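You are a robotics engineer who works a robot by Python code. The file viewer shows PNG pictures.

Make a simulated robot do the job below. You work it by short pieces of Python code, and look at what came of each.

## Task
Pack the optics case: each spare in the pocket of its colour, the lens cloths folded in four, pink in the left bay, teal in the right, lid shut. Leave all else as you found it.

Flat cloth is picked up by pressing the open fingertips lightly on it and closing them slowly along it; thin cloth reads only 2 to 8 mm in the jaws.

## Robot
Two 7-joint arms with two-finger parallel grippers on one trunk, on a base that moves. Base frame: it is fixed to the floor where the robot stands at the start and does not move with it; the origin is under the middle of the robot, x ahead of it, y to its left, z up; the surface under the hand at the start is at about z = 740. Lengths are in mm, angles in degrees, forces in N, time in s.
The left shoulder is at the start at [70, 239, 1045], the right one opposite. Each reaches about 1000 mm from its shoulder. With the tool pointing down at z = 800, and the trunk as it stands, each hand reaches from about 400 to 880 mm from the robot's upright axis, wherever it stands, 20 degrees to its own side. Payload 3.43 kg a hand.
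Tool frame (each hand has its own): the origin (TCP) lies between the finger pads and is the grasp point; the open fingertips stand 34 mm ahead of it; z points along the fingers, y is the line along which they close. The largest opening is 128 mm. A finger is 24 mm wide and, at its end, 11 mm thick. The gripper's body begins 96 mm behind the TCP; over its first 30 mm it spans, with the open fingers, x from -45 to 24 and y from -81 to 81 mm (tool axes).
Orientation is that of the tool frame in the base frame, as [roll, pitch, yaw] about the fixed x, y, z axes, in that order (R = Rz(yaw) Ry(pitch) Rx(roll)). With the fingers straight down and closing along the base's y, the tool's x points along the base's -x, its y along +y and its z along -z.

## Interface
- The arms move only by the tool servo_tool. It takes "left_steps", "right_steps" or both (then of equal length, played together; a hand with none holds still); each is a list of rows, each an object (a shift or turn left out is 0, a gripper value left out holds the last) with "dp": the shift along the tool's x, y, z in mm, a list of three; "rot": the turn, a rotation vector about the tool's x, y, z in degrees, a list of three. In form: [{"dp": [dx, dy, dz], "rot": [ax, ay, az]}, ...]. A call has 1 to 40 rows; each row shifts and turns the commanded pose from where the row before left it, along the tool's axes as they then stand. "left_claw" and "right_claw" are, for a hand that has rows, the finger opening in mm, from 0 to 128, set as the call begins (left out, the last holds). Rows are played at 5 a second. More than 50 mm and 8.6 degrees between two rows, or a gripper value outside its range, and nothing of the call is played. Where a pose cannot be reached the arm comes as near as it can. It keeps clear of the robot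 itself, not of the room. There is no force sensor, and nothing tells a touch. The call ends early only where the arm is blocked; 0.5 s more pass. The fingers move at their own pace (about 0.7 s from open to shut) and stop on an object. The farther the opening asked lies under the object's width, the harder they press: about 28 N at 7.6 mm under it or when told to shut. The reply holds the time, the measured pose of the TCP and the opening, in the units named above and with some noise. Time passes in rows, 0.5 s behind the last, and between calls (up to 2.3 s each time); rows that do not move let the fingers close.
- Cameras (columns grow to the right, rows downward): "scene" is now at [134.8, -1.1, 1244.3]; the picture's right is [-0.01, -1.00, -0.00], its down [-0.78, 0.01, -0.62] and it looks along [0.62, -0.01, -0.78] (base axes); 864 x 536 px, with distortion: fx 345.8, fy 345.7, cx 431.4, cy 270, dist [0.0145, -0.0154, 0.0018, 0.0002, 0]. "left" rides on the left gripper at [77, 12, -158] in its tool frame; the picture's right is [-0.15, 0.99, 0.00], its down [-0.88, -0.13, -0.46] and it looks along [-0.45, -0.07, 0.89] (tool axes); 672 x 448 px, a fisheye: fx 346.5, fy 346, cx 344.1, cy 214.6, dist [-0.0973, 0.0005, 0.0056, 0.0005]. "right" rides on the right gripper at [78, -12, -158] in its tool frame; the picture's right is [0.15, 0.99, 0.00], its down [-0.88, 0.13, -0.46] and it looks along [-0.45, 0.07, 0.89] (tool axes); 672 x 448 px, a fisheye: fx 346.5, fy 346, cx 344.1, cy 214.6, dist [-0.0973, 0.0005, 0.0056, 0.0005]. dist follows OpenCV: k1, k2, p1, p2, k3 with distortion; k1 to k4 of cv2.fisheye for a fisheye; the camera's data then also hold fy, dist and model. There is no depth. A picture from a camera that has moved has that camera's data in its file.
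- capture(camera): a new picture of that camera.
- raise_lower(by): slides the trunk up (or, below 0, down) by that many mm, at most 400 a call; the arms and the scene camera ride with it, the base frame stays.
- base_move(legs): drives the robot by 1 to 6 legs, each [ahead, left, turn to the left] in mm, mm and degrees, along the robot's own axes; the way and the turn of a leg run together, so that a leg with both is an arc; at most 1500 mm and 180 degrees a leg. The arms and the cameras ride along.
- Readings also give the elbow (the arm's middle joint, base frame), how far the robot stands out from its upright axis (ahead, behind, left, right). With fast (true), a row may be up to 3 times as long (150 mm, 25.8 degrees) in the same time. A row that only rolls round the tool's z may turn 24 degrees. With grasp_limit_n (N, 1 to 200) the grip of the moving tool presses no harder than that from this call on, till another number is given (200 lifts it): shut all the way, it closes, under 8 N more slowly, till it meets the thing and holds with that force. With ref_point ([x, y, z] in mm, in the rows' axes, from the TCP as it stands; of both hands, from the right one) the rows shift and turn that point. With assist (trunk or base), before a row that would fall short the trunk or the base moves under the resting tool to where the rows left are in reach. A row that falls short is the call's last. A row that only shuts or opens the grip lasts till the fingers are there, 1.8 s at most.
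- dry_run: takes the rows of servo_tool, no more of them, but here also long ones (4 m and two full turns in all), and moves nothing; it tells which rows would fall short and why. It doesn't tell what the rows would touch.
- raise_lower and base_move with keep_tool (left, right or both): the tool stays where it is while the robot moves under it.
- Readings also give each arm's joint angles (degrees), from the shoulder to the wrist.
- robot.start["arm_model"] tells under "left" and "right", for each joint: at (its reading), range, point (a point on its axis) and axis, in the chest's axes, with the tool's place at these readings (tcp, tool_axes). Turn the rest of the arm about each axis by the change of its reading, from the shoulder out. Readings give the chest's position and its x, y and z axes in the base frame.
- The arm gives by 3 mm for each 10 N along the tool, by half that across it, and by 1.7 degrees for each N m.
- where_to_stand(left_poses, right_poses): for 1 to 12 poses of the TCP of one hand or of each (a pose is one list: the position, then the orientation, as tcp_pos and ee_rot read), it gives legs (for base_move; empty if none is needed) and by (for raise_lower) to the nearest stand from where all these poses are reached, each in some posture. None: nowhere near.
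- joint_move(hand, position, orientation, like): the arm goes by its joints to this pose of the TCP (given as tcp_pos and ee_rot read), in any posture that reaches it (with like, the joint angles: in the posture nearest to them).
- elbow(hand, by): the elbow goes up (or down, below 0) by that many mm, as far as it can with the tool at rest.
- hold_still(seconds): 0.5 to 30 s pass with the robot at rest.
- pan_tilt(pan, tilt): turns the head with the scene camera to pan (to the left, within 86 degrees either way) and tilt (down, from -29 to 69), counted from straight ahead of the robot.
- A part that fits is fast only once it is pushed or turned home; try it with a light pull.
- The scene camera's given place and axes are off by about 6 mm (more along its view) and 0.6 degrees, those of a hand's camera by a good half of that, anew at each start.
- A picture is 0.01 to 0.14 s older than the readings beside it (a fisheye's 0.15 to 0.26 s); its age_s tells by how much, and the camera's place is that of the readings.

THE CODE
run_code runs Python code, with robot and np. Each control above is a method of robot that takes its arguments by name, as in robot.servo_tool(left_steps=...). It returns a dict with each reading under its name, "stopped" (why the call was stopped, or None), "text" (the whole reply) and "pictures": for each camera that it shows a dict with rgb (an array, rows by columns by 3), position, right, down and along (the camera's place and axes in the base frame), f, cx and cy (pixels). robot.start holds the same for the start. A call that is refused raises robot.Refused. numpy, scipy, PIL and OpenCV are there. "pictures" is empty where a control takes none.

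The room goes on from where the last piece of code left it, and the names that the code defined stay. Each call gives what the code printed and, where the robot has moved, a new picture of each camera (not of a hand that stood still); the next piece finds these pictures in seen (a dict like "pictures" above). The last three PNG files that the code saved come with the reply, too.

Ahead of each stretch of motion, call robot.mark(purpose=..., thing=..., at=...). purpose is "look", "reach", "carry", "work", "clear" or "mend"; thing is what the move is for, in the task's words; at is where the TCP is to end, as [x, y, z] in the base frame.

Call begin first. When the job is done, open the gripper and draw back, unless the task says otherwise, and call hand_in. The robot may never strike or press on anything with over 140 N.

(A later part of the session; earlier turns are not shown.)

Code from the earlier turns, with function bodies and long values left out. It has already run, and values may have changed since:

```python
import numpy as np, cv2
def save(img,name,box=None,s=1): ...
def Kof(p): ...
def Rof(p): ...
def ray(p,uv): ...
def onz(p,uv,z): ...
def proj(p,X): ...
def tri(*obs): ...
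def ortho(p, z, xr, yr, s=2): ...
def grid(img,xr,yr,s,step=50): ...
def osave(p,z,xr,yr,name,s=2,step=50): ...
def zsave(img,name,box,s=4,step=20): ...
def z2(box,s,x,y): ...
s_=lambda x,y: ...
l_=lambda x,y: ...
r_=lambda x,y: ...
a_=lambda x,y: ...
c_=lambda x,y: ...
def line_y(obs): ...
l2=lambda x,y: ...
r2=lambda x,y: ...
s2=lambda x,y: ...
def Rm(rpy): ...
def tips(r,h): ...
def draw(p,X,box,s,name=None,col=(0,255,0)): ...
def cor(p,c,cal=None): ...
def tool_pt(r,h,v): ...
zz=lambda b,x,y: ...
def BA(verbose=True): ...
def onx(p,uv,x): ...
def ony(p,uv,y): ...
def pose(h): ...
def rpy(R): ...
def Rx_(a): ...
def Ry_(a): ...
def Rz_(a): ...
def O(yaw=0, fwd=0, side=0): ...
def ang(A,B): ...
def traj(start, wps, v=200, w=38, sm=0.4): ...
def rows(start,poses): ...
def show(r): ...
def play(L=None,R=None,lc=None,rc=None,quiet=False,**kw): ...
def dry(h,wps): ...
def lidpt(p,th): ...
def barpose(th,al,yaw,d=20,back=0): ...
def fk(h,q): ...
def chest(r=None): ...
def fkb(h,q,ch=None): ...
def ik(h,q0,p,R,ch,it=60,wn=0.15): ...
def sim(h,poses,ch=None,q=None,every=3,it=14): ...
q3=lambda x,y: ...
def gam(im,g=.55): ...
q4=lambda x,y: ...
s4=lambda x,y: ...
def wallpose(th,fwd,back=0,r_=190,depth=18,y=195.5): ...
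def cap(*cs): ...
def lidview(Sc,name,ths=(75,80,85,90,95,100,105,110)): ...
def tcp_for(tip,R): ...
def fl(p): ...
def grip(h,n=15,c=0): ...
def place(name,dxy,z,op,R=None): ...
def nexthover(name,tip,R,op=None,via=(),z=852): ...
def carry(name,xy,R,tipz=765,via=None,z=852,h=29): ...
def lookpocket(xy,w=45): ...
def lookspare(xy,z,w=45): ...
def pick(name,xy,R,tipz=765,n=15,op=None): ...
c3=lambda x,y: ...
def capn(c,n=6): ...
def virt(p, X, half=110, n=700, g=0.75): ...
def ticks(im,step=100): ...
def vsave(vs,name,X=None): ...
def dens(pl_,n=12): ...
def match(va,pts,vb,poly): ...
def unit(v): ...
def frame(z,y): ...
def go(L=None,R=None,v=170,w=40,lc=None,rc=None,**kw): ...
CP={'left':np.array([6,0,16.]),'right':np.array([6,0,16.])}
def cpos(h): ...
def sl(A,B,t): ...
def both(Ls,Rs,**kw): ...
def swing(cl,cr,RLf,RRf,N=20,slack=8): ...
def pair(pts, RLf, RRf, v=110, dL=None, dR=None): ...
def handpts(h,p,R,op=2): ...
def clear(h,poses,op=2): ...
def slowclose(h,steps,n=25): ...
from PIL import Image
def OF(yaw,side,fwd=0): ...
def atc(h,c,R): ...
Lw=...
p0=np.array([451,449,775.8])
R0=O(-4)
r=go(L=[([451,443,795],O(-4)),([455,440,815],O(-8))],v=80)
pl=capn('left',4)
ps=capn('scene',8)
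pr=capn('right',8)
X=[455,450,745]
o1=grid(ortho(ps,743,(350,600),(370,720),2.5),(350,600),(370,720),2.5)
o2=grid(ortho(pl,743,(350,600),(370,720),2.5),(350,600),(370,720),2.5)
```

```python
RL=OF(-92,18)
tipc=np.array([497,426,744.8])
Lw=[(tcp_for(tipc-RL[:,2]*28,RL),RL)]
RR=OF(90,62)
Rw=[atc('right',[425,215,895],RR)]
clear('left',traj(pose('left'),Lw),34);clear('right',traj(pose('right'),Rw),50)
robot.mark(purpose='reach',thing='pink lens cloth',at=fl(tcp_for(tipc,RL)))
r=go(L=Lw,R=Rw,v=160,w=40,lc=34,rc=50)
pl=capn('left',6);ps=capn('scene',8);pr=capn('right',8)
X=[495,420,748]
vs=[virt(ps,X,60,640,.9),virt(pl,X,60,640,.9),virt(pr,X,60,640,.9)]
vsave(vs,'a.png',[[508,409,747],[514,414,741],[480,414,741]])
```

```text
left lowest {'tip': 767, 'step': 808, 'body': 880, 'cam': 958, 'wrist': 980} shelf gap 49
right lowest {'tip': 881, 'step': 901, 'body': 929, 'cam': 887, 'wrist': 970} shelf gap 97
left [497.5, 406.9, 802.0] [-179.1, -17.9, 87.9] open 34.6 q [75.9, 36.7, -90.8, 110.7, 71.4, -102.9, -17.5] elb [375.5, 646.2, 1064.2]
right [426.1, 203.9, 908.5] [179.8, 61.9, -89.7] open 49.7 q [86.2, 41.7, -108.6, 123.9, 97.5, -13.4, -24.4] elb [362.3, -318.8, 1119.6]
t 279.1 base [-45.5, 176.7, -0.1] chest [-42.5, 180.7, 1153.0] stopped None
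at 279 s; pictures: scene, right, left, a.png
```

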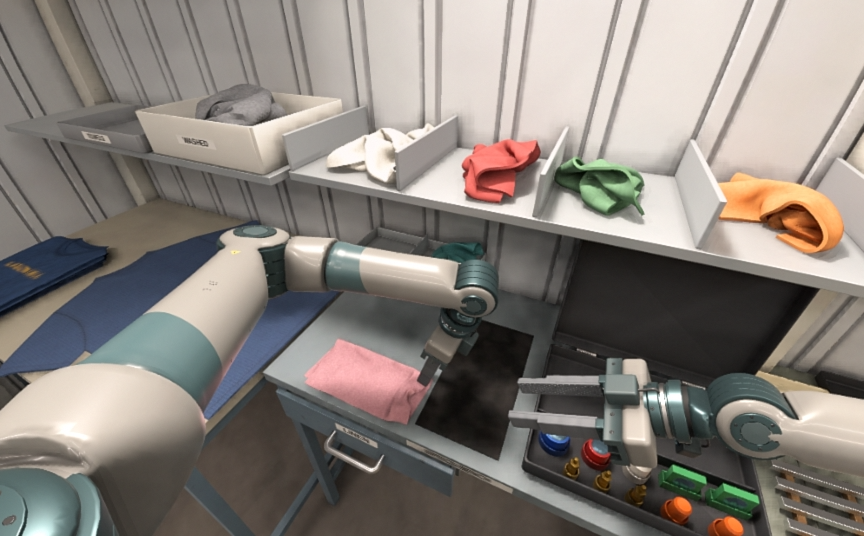

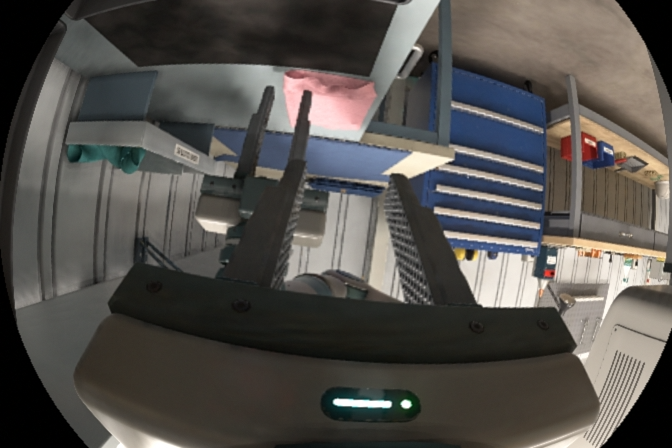

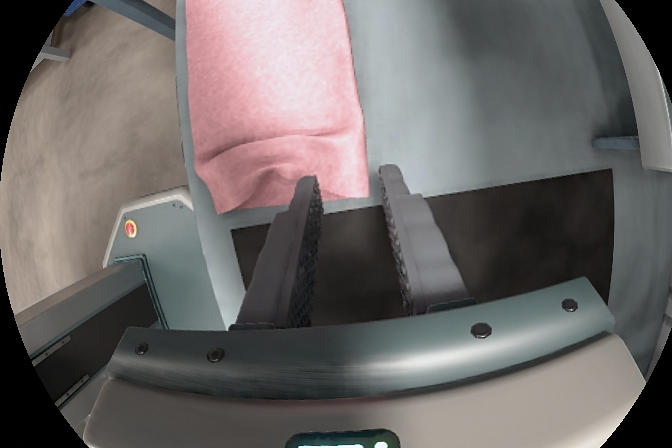

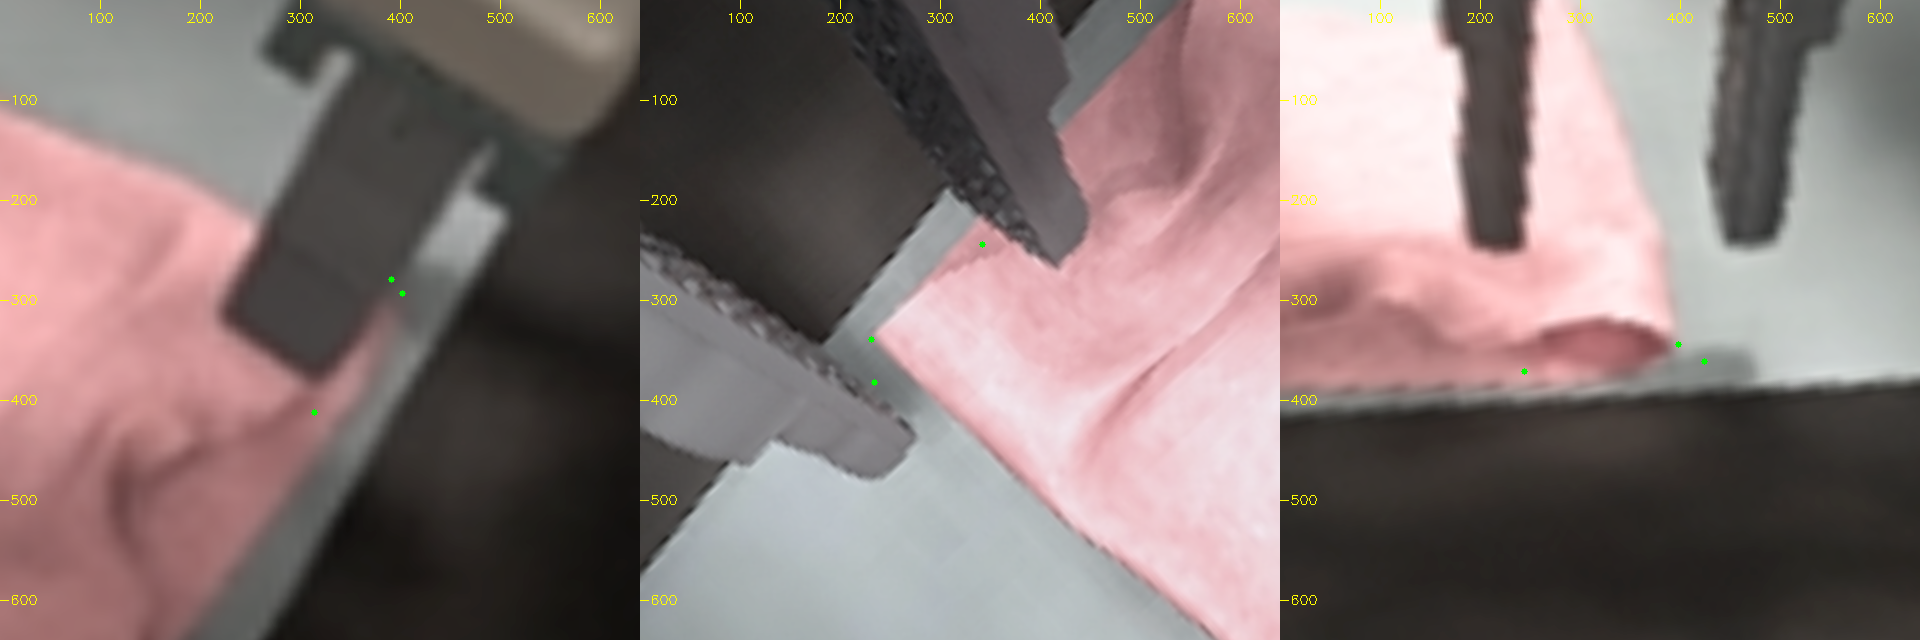

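```python
RL=Rz_(-3)@OF(-92,17)
tipc=np.array([499.5,428.5,744.4])
robot.mark(purpose='reach',thing='pink lens cloth',at=fl(tcp_for(tipc,RL)))
r=go(L=[(tcp_for(tipc,RL),RL)],v=50)
pr0=capn('right',4)
for c,dx in((26,-2),(17,-4),(9,-5.5),(0,-6.5)):
    r=play(L=[(tcp_for(tipc+[dx,0,0],RL),RL)],lc=c,grasp_limit_n=25,quiet=True)
show(r)
pl=capn('left',6);ps=capn('scene',8);pr=capn('right',8)
X=[480,420,748]
vs=[virt(ps,X,80,640,.9),virt(pl,X,80,640,.9),virt(pr,X,80,640,.9)]
vsave(vs,'a.png');vsave([virt(pr0,X,80,640,.9)],'b.png')
```

```text
left [497.6, 421.0, 777.9] [-179.2, -17.1, 84.7] open 34.6 q [73.9, 38.6, -92.0, 110.7, 68.0, -99.5, -21.9] elb [362.2, 661.1, 1054.7]
right [426.1, 203.8, 908.6] [179.8, 61.9, -89.8] open 49.7 q [86.2, 41.7, -108.6, 123.9, 97.5, -13.5, -24.4] elb [361.8, -321.5, 1120.7]
t 280.5 base [-45.5, 176.7, -0.1] chest [-42.5, 180.8, 1153.0] stopped None
left [491.6, 418.8, 778.2] [-179.6, -16.8, 85.0] open 6.6 q [73.5, 38.9, -91.8, 111.8, 67.7, -99.4, -20.8] elb [363.9, 665.8, 1052.3]
right [425.9, 203.5, 908.6] [179.8, 61.9, -89.7] open 49.7 q [86.2, 41.7, -108.5, 123.9, 97.6, -13.5, -24.5] elb [360.9, -321.5, 1120.0]
t 283.6 base [-45.5, 176.7, -0.1] chest [-42.9, 180.3, 1153.1] stopped None
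at 284 s; pictures: scene, left, a.png, b.png
```

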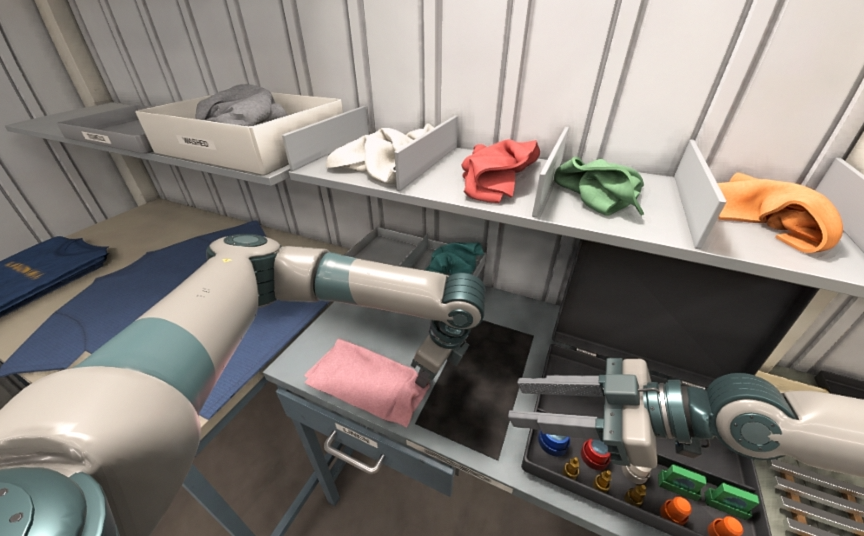

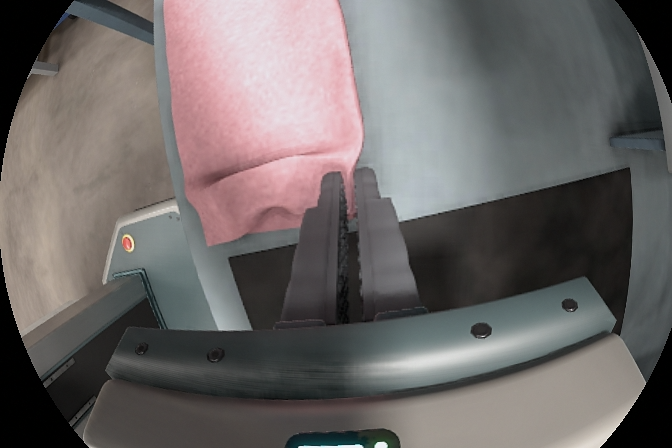

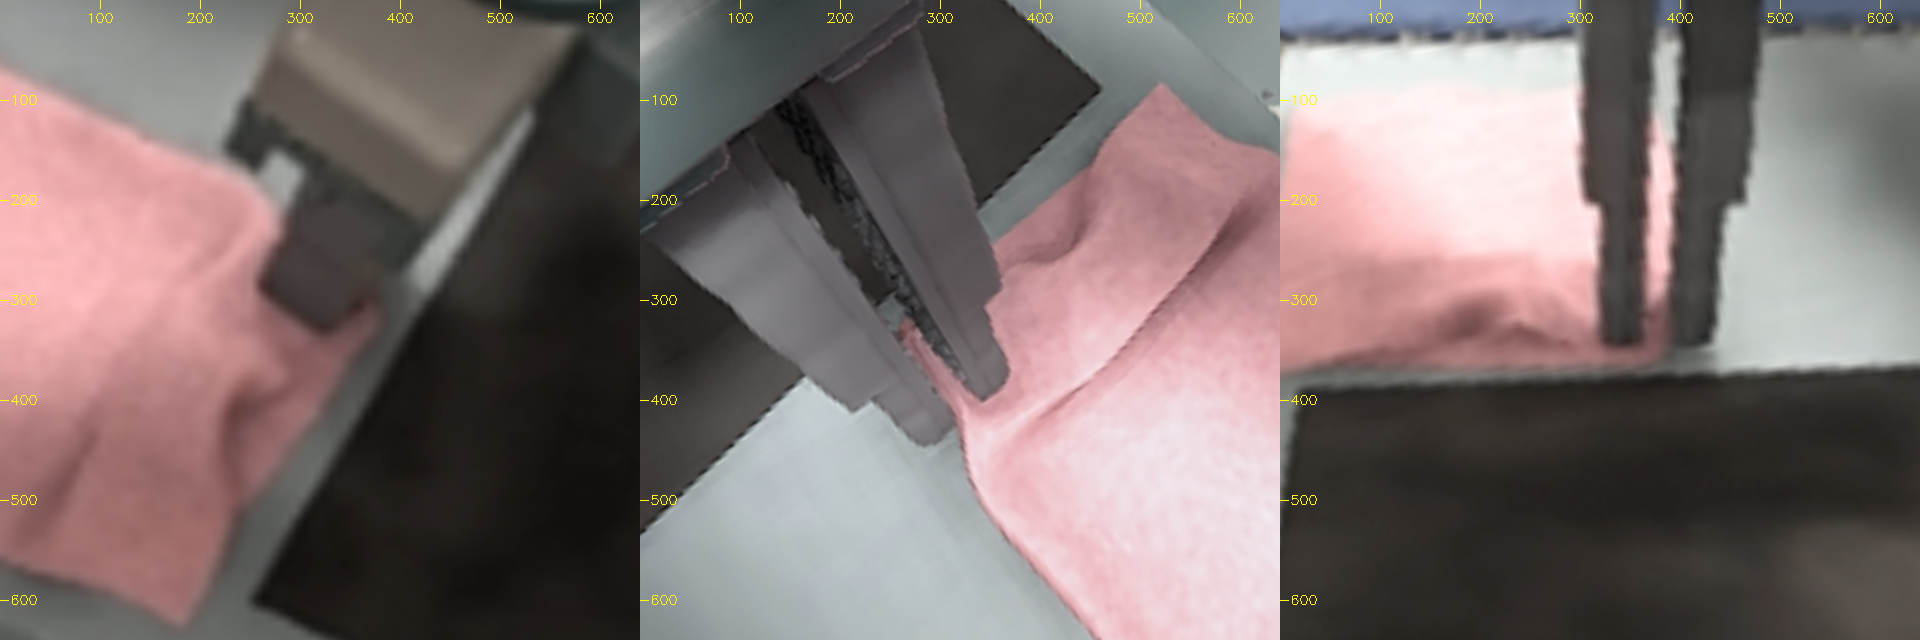

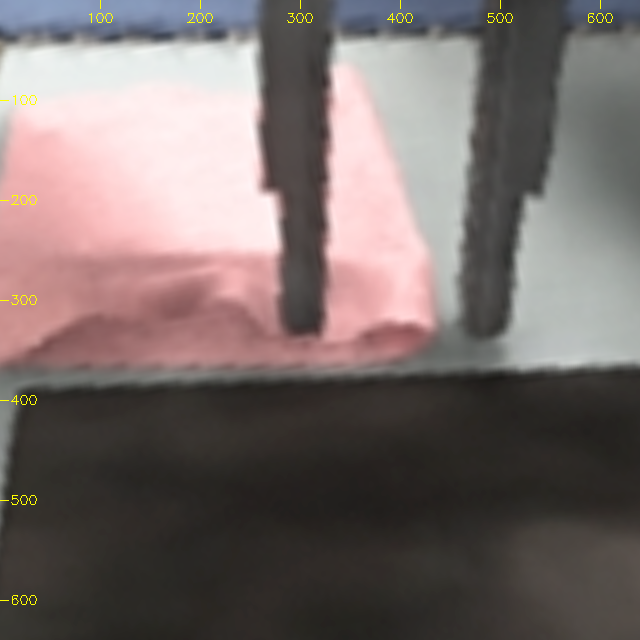

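```python
R1=OF(-92,12);R2=OF(-90,5)
Lw=[(tcp_for([486,430,790],R1),R1),(tcp_for([468,436,850],R1),R1),(tcp_for([455,440,915],R2),R2)]
clear('left',traj(pose('left'),Lw),7)
robot.mark(purpose='work',thing='pink lens cloth',at=fl(Lw[-1][0]))
r=go(L=Lw,v=90)
pl=capn('left',4);ps=capn('scene',8);pr=capn('right',8)
X=[455,460,830]
vs=[virt(ps,X,150,640,.9),virt(pl,X,110,640,.9),virt(pr,X,150,640,.9)]
vsave(vs,'a.png')
```

```text
left lowest {'tip': 751, 'step': 792, 'body': 866, 'cam': 942, 'wrist': 966} shelf gap 52
left [452.1, 436.9, 943.4] [-179.2, -5.2, 89.9] open 2.0 q [88.4, 50.1, -83.2, 123.1, 91.2, -100.3, -16.9] elb [323.5, 727.3, 1150.0]
right [425.9, 204.2, 908.6] [179.8, 61.9, -89.8] open 49.7 q [86.1, 41.7, -108.5, 123.9, 97.6, -13.5, -24.5] elb [360.9, -321.5, 1120.0]
t 286.9 base [-45.5, 176.7, -0.1] chest [-42.8, 181.1, 1153.4] stopped None
at 287 s; pictures: scene, left, a.png
```

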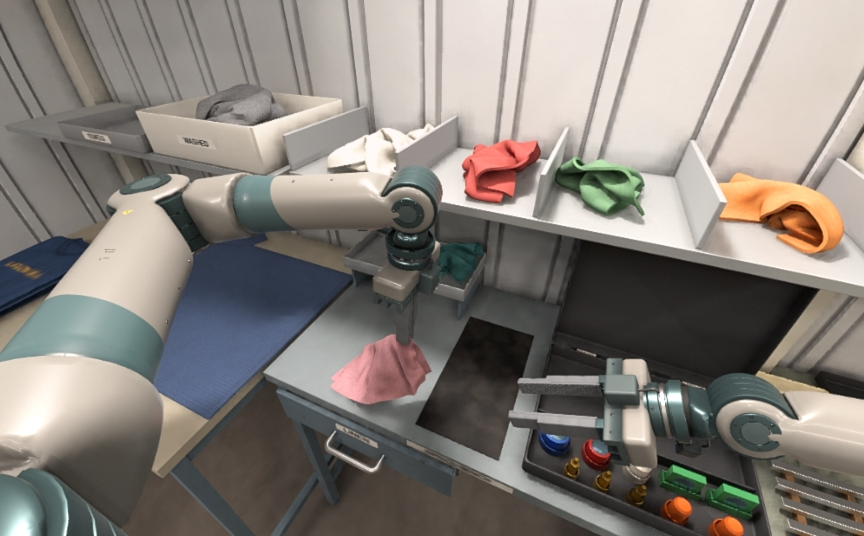

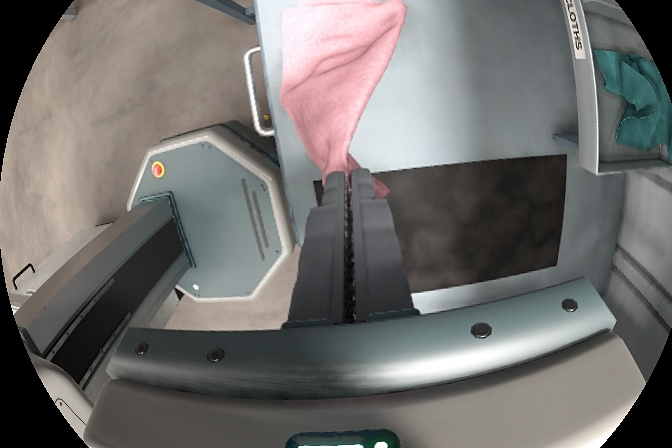

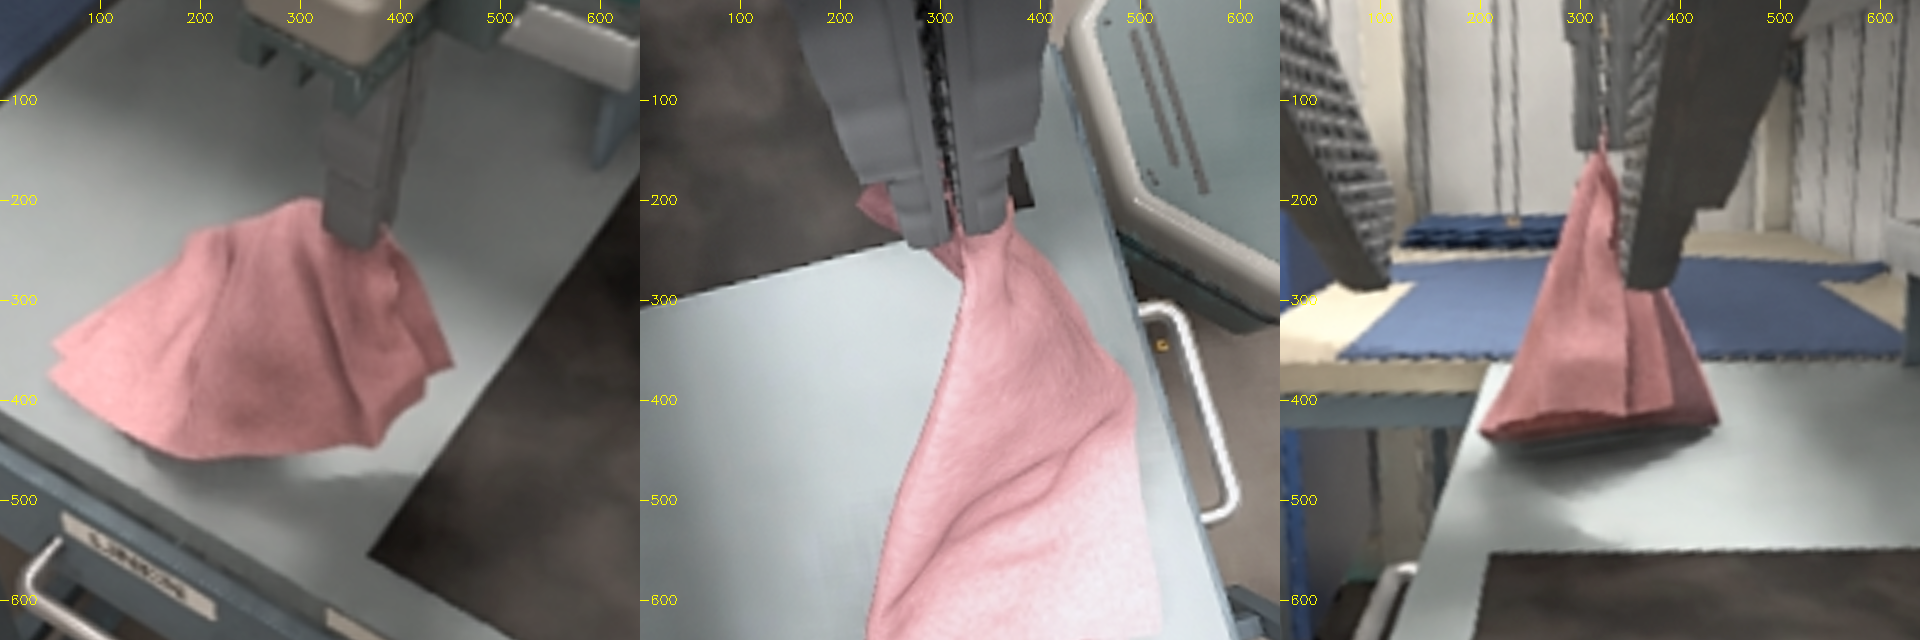

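```python
ps=capn('scene',14);pr=capn('right',14);pl=capn('left',8)
X=[465,425,850]
vs=[virt(ps,X,85,640,.8),virt(pl,X,60,640,.8),virt(pr,X,85,640,.8)]
vsave(vs,'a.png')
r=robot.hold_still(seconds=0.5) if False else None
```

```text
at 287 s; pictures: a.png
```

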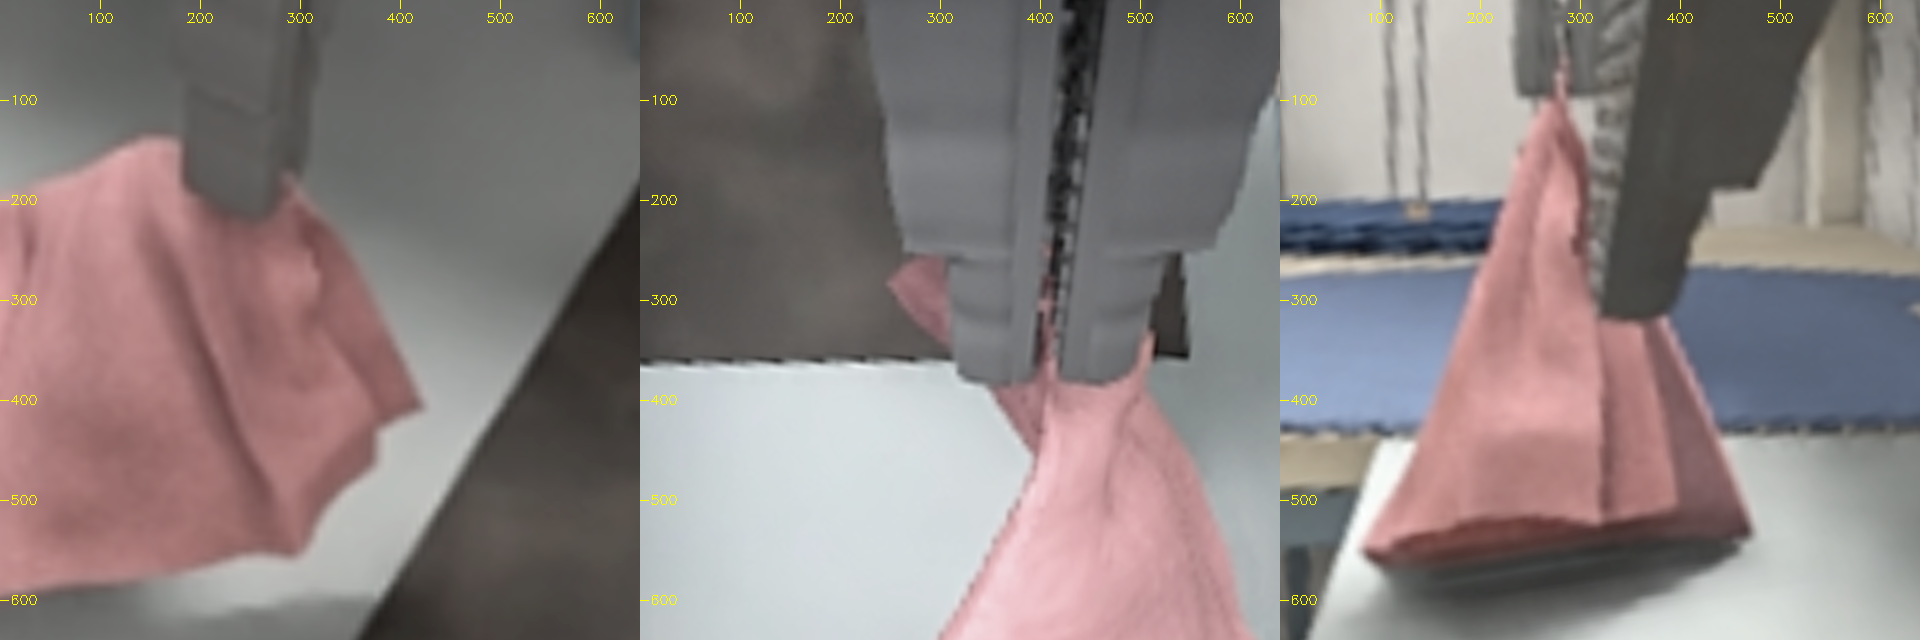

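```python
S,Lc,Rc=vs
print('inner corner',tri((S,(424,406)),(Rc,(397,507)),(Lc,(247,284))),tri((S,(424,406)),(Rc,(397,507))))
print('outer corner',tri((S,(377,461)),(Rc,(322,524))))
print('hem',tri((S,(300,553)),(Rc,(190,520))),tri((S,(300,553)),(Rc,(170,520))),tri((S,(300,553)),(Rc,(215,516))))
print('outer edge mid',tri((S,(318,335)),(Rc,(312,320))),tri((S,(316,280)),(Rc,(295,240))))
p,R=pose('left');print('tip',p+34*R[:,2])
X=[465,480,830]
v2=[virt(ps,X,160,640,.8),virt(pl,[465,520,800],150,640,.8)]
vsave(v2,'a.png')
```

```text
inner corner (array([482.5, 402. , 805.1]), [0.8, 0.9, 1.6]) (array([483.3, 401.7, 805.1]), [0.0, 0.0])
outer corner (array([464.2, 406.5, 799.3]), [0.3, 0.3])
hem (array([428.9, 411.6, 798.7]), [1.5, 1.5]) (array([425.5, 410.3, 800.5]), [0.6, 0.6]) (array([433. , 413. , 797.6]), [4.5, 4.5])
outer edge mid (array([461.9, 423.5, 849.6]), [1.1, 1.1]) (array([459.2, 423.5, 872.2]), [1.0, 1.0])
tip [451.6 440.  909.5]
at 287 s; pictures: a.png
```

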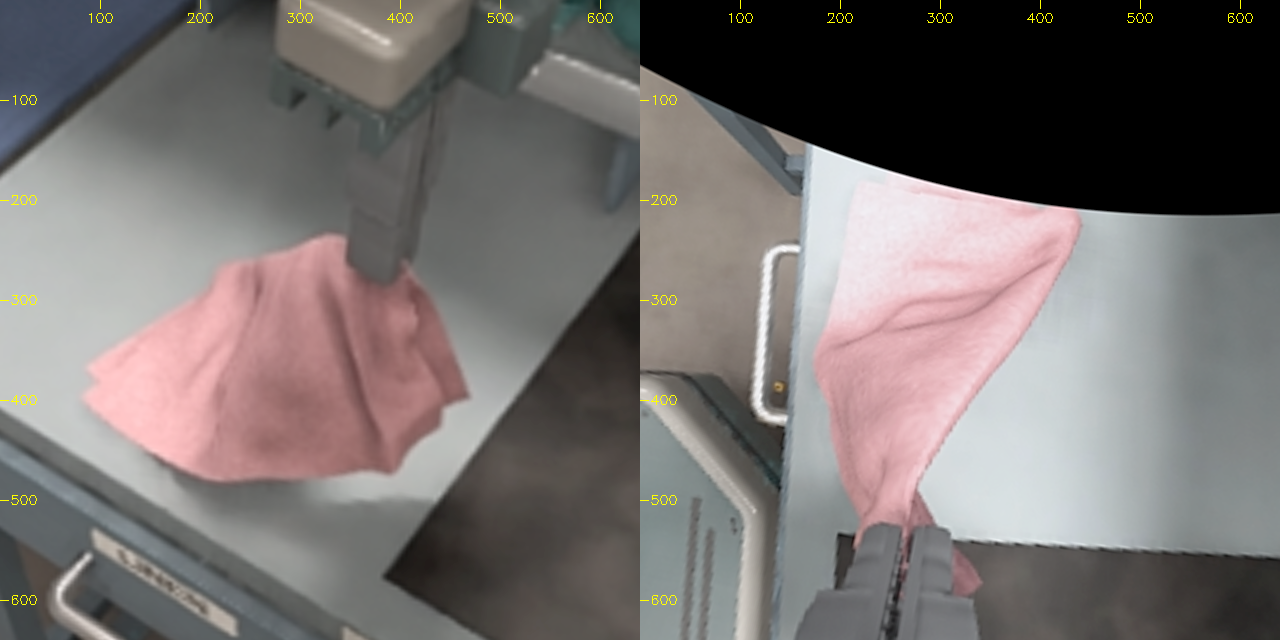

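```python
o1=grid(ortho(ps,743,(350,600),(370,720),2.5),(350,600),(370,720),2.5)
o2=grid(ortho(pl,743,(350,600),(370,720),2.5),(350,600),(370,720),2.5)
Image.fromarray(np.hstack([o1,o2])).save('b.png')
print(onz(v2[1],(439,215),748),onz(Rc,(473,533),748),tri((v2[1],(439,215)),(Rc,(473,533))),tri((v2[0],(222,268)),(Rc,(473,533))))
```

```text
[527.9 585.3 748. ] [529.4 561.8 748. ] (array([531.4, 587. , 739.9]), [2.1, 2.1]) (array([533.2, 597. , 735.5]), [2.5, 2.5])
at 287 s; pictures: b.png
```

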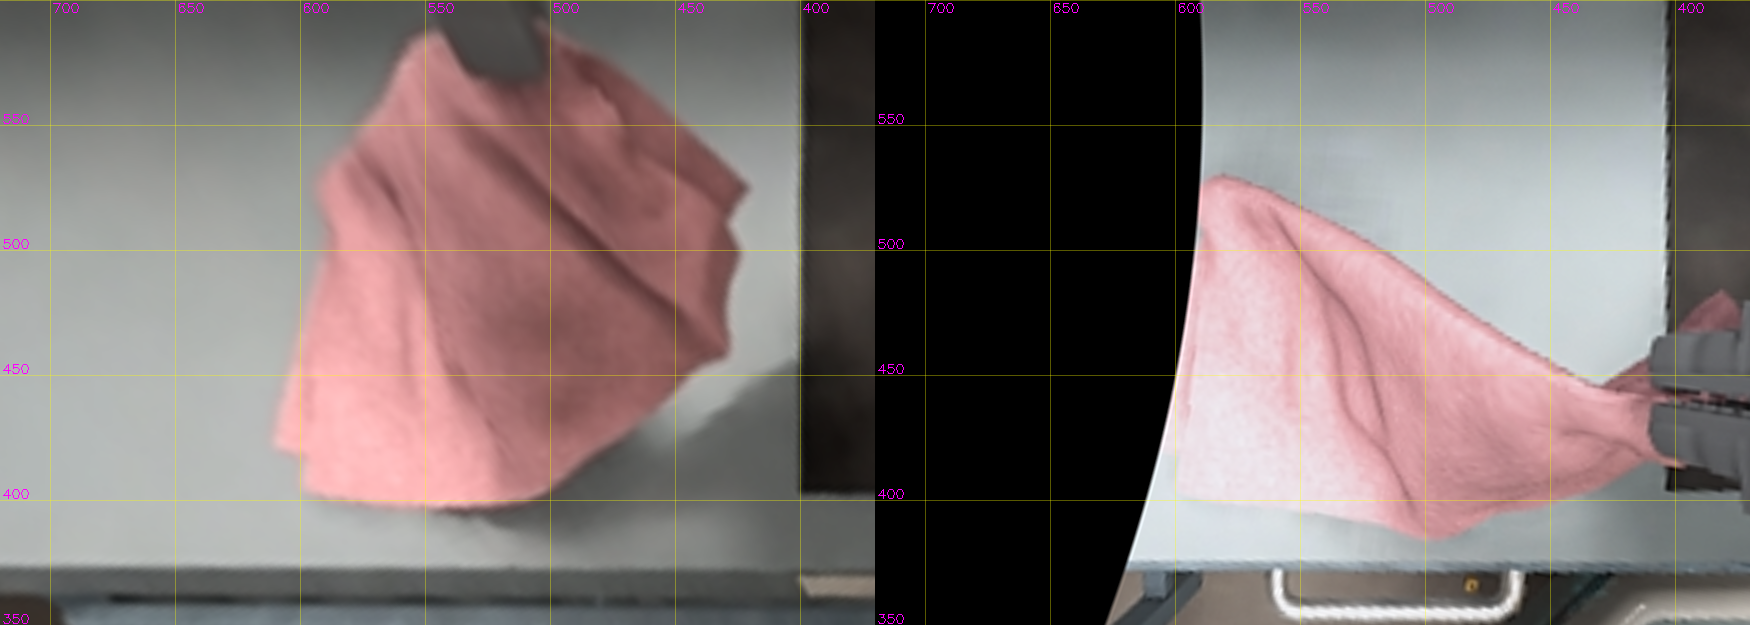

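```python
R2=Rz_(-45)@OF(-90,-10)
Lw=[(tcp_for([442,410,882],R2),R2)]
clear('left',traj(pose('left'),Lw),7)
robot.mark(purpose='work',thing='pink lens cloth',at=fl(Lw[-1][0]))
r=go(L=Lw,v=60,w=32)
pl=capn('left',4);ps=capn('scene',12);pr=capn('right',12)
X=[450,410,810]
vs=[virt(ps,X,110,640,.8),virt(pl,X,90,640,.8),virt(pr,X,110,640,.8)]
vsave(vs,'a.png')
```

```text
left lowest {'tip': 879, 'step': 922, 'body': 1005, 'cam': 1040, 'wrist': 1099} shelf gap 18
left [449.3, 416.0, 915.8] [179.8, 9.8, 44.8] open 2.0 q [81.2, 52.3, -79.7, 119.4, 95.8, -91.5, -68.0] elb [309.0, 738.4, 1121.2]
right [426.0, 204.2, 908.4] [179.8, 61.9, -89.8] open 49.7 q [85.6, 41.6, -108.7, 123.6, 97.5, -13.3, -24.9] elb [357.8, -321.4, 1122.0]
t 289.4 base [-45.5, 176.7, -0.1] chest [-42.2, 181.6, 1157.8] stopped None
at 290 s; pictures: scene, left, a.png
```

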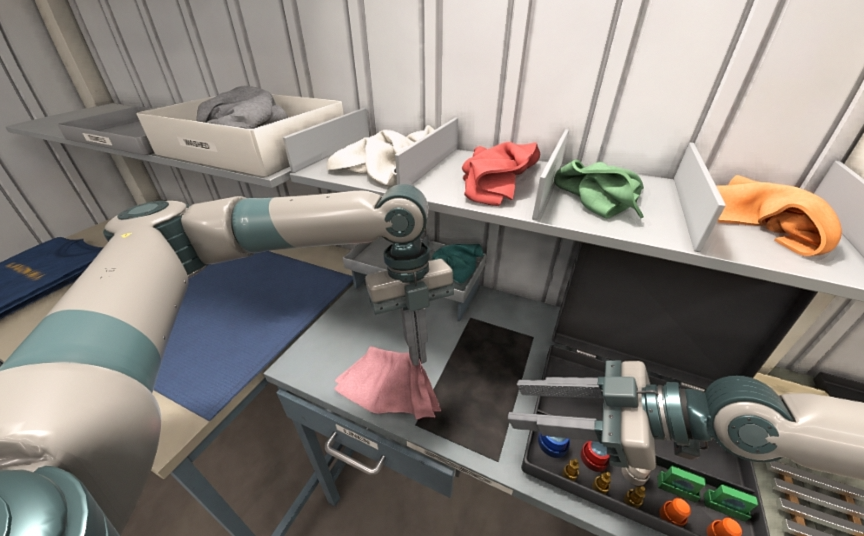

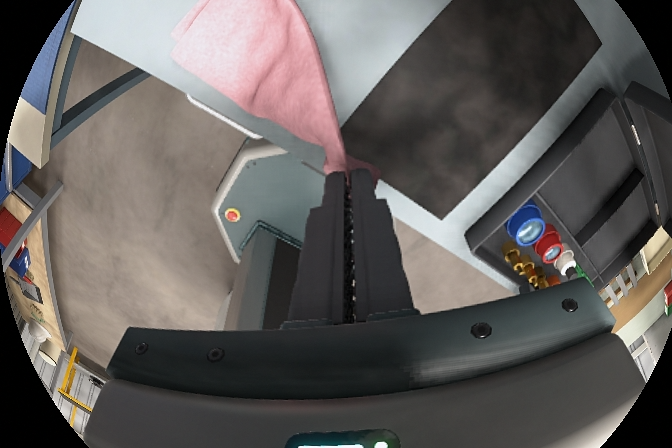

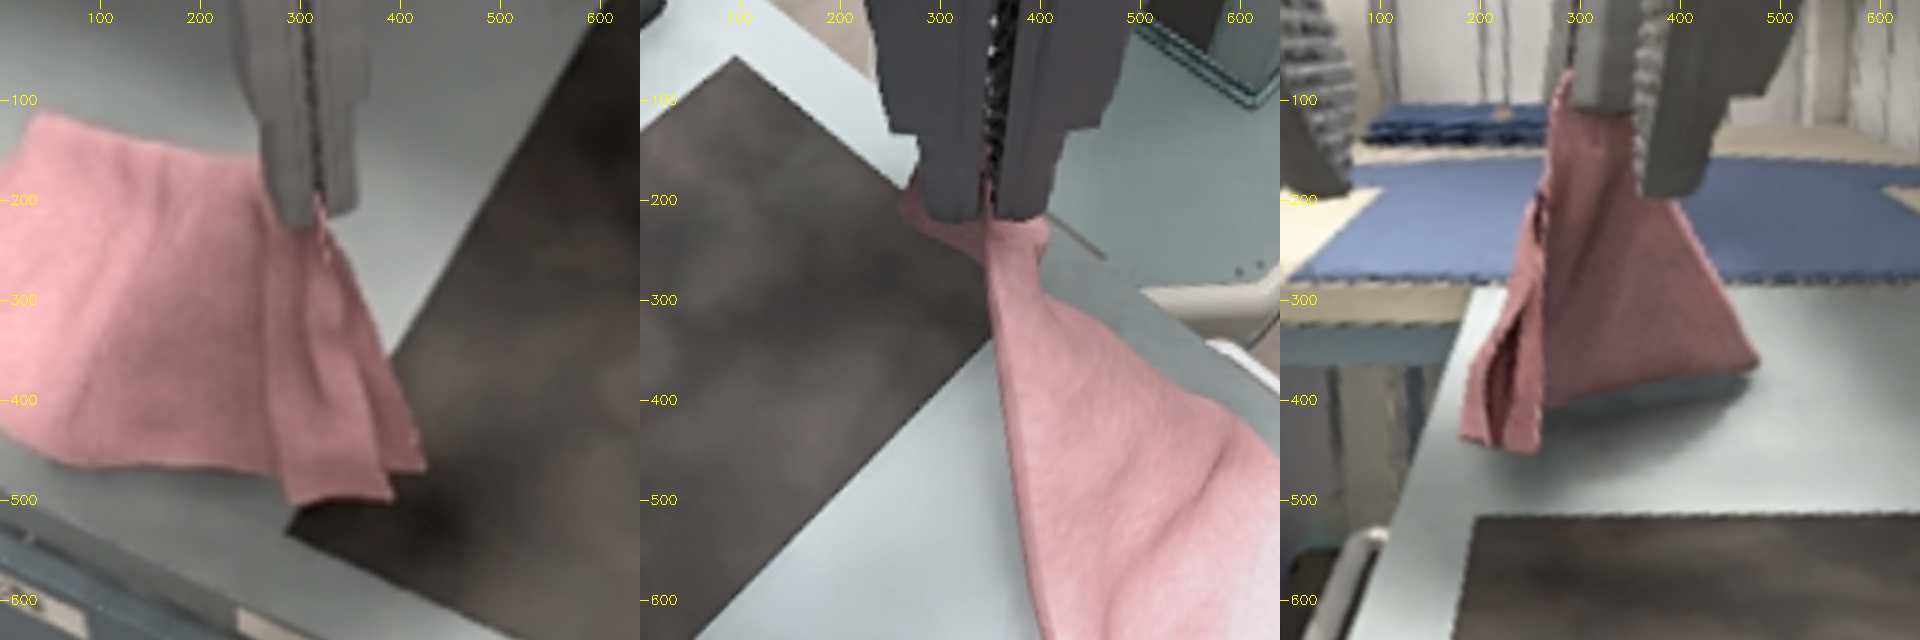

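```python
X=[425,385,805]
vs=[virt(ps,X,60,640,.8),virt(pl,X,60,640,.8),virt(pr,X,60,640,.8)]
S0,L0,R0=[virt(ps,[450,410,810],110,640,.8),virt(pl,[450,410,810],90,640,.8),virt(pr,[450,410,810],110,640,.8)]
co=tri((S0,(394,497)),(R0,(220,448)));ci=tri((S0,(426,468)),(R0,(258,452)));hm=tri((S0,(292,505)),(R0,(180,438)))
print(co,ci,hm)
p,R=pose('left');print('tip',p+34*R[:,2])
vsave(vs,'a.png',[co[0],ci[0],hm[0]])
```

```text
(array([416.3, 364.1, 780.3]), [1.8, 1.8]) (array([429.4, 358.5, 781.9]), [0.5, 0.5]) (array([401.2, 395.7, 772. ]), [1.1, 1.1])
tip [445.3 411.8 882.3]
at 290 s; pictures: a.png
```

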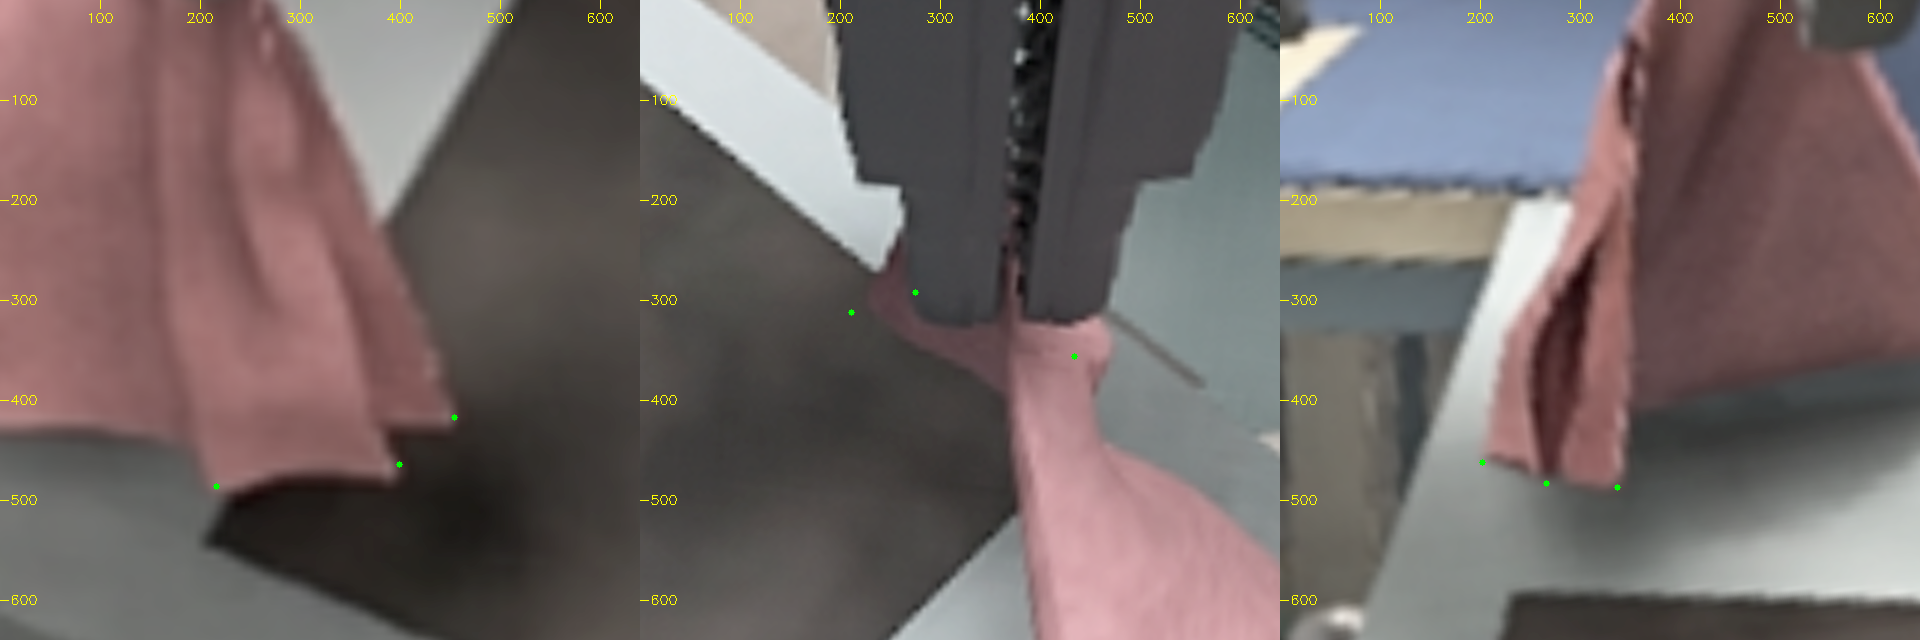

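```python
RR=Rz_(6)@OF(90,52)
tip=np.array([419,386,778.])
Rw=[(tcp_for(tip-RR[:,2]*60+[0,0,6],RR),RR),(tcp_for(tip,RR),RR,60)]
tr=traj(pose('right'),Rw,v=140);clear('right',tr,46)
hp=handpts('right',*Rw[-1][:2],46);print({k:(v.min(0).round(),v.max(0).round()) for k,v in hp.items()})
robot.mark(purpose='reach',thing='pink lens cloth',at=fl(Rw[-1][0]))
r=go(R=Rw,v=140,rc=46)
ps=capn('scene',10);pr=capn('right',6)
X=[420,372,785]
vsave([virt(ps,X,60,640,.8),virt(pr,X,50,640,.8)],'a.png')
```

```text
right lowest {'tip': 768, 'step': 795, 'body': 837, 'cam': 809, 'wrist': 896} shelf gap 98
{'tip': (array([385., 375., 769.]), array([453., 397., 787.])), 'step': (array([380., 341., 795.]), array([465., 364., 814.])), 'body': (array([362., 219., 838.]), array([501., 316., 928.])), 'cam': (array([428., 148., 809.]), array([478., 213., 869.])), 'wrist': (array([441., 174., 896.]), array([489., 174., 992.]))}
left [449.1, 416.5, 916.0] [179.7, 9.8, 44.8] open 2.0 q [81.4, 52.3, -79.6, 119.5, 96.1, -91.7, -67.9] elb [308.9, 740.7, 1120.2]
right [422.1, 358.0, 797.0] [-179.9, 51.9, -84.2] open 45.7 q [79.3, 15.2, -111.0, 105.6, 73.9, -18.3, -1.7] elb [434.7, -143.4, 1064.0]
t 293.2 base [-45.5, 176.7, -0.1] chest [-43.1, 182.2, 1155.6] stopped None
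at 293 s; pictures: scene, right, a.png
```

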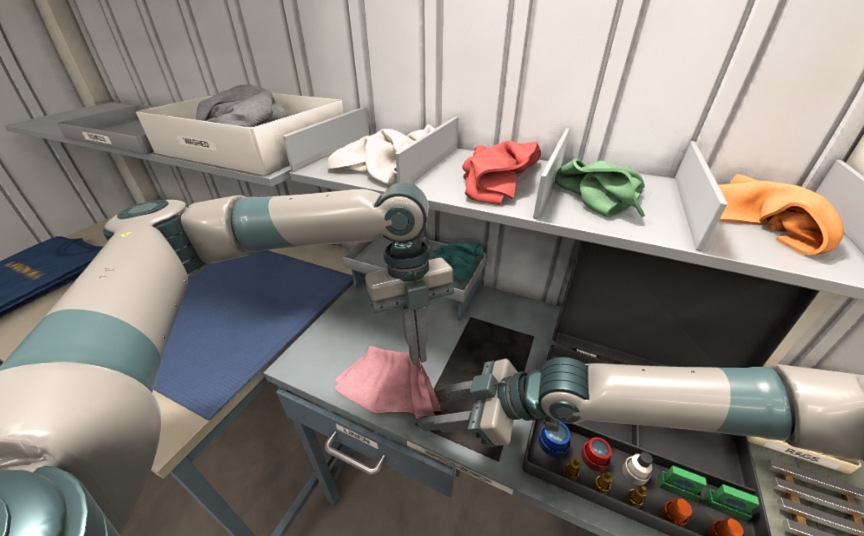

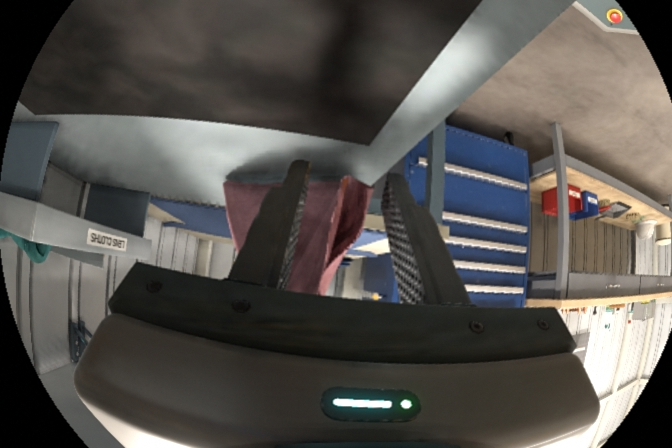

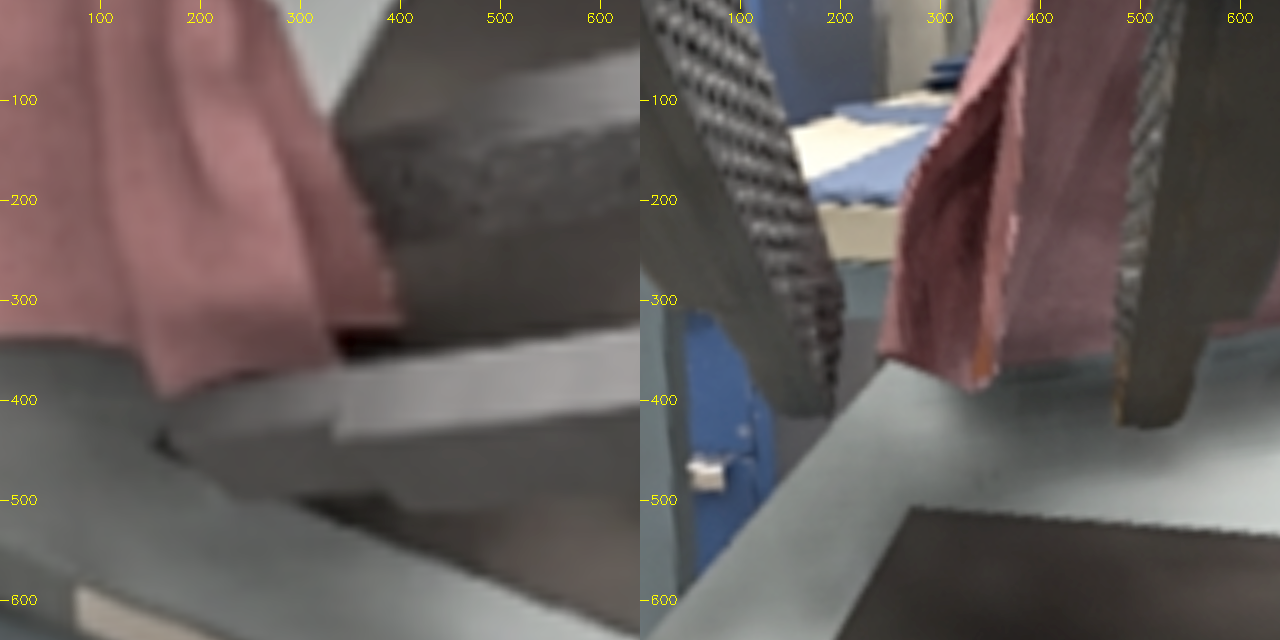

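```python
r=slowclose('right',[22,0],25);show(r)
ps=capn('scene',10);pr=capn('right',6)
X=[420,380,795]
vsave([virt(ps,X,80,640,.8),virt(pr,X,50,640,.8)],'a.png')
```

```text
left [448.2, 415.9, 916.7] [179.7, 9.8, 44.8] open 2.0 q [81.4, 52.3, -79.6, 119.5, 96.1, -91.7, -67.9] elb [308.9, 740.7, 1120.2]
right [422.1, 358.5, 798.0] [-179.9, 52.0, -84.0] open 1.8 q [79.4, 15.3, -111.0, 105.7, 73.7, -18.5, -1.5] elb [433.2, -140.8, 1068.0]
t 294.9 base [-45.5, 176.7, -0.1] chest [-43.1, 182.2, 1155.6] stopped None
at 295 s; pictures: scene, right, a.png
```

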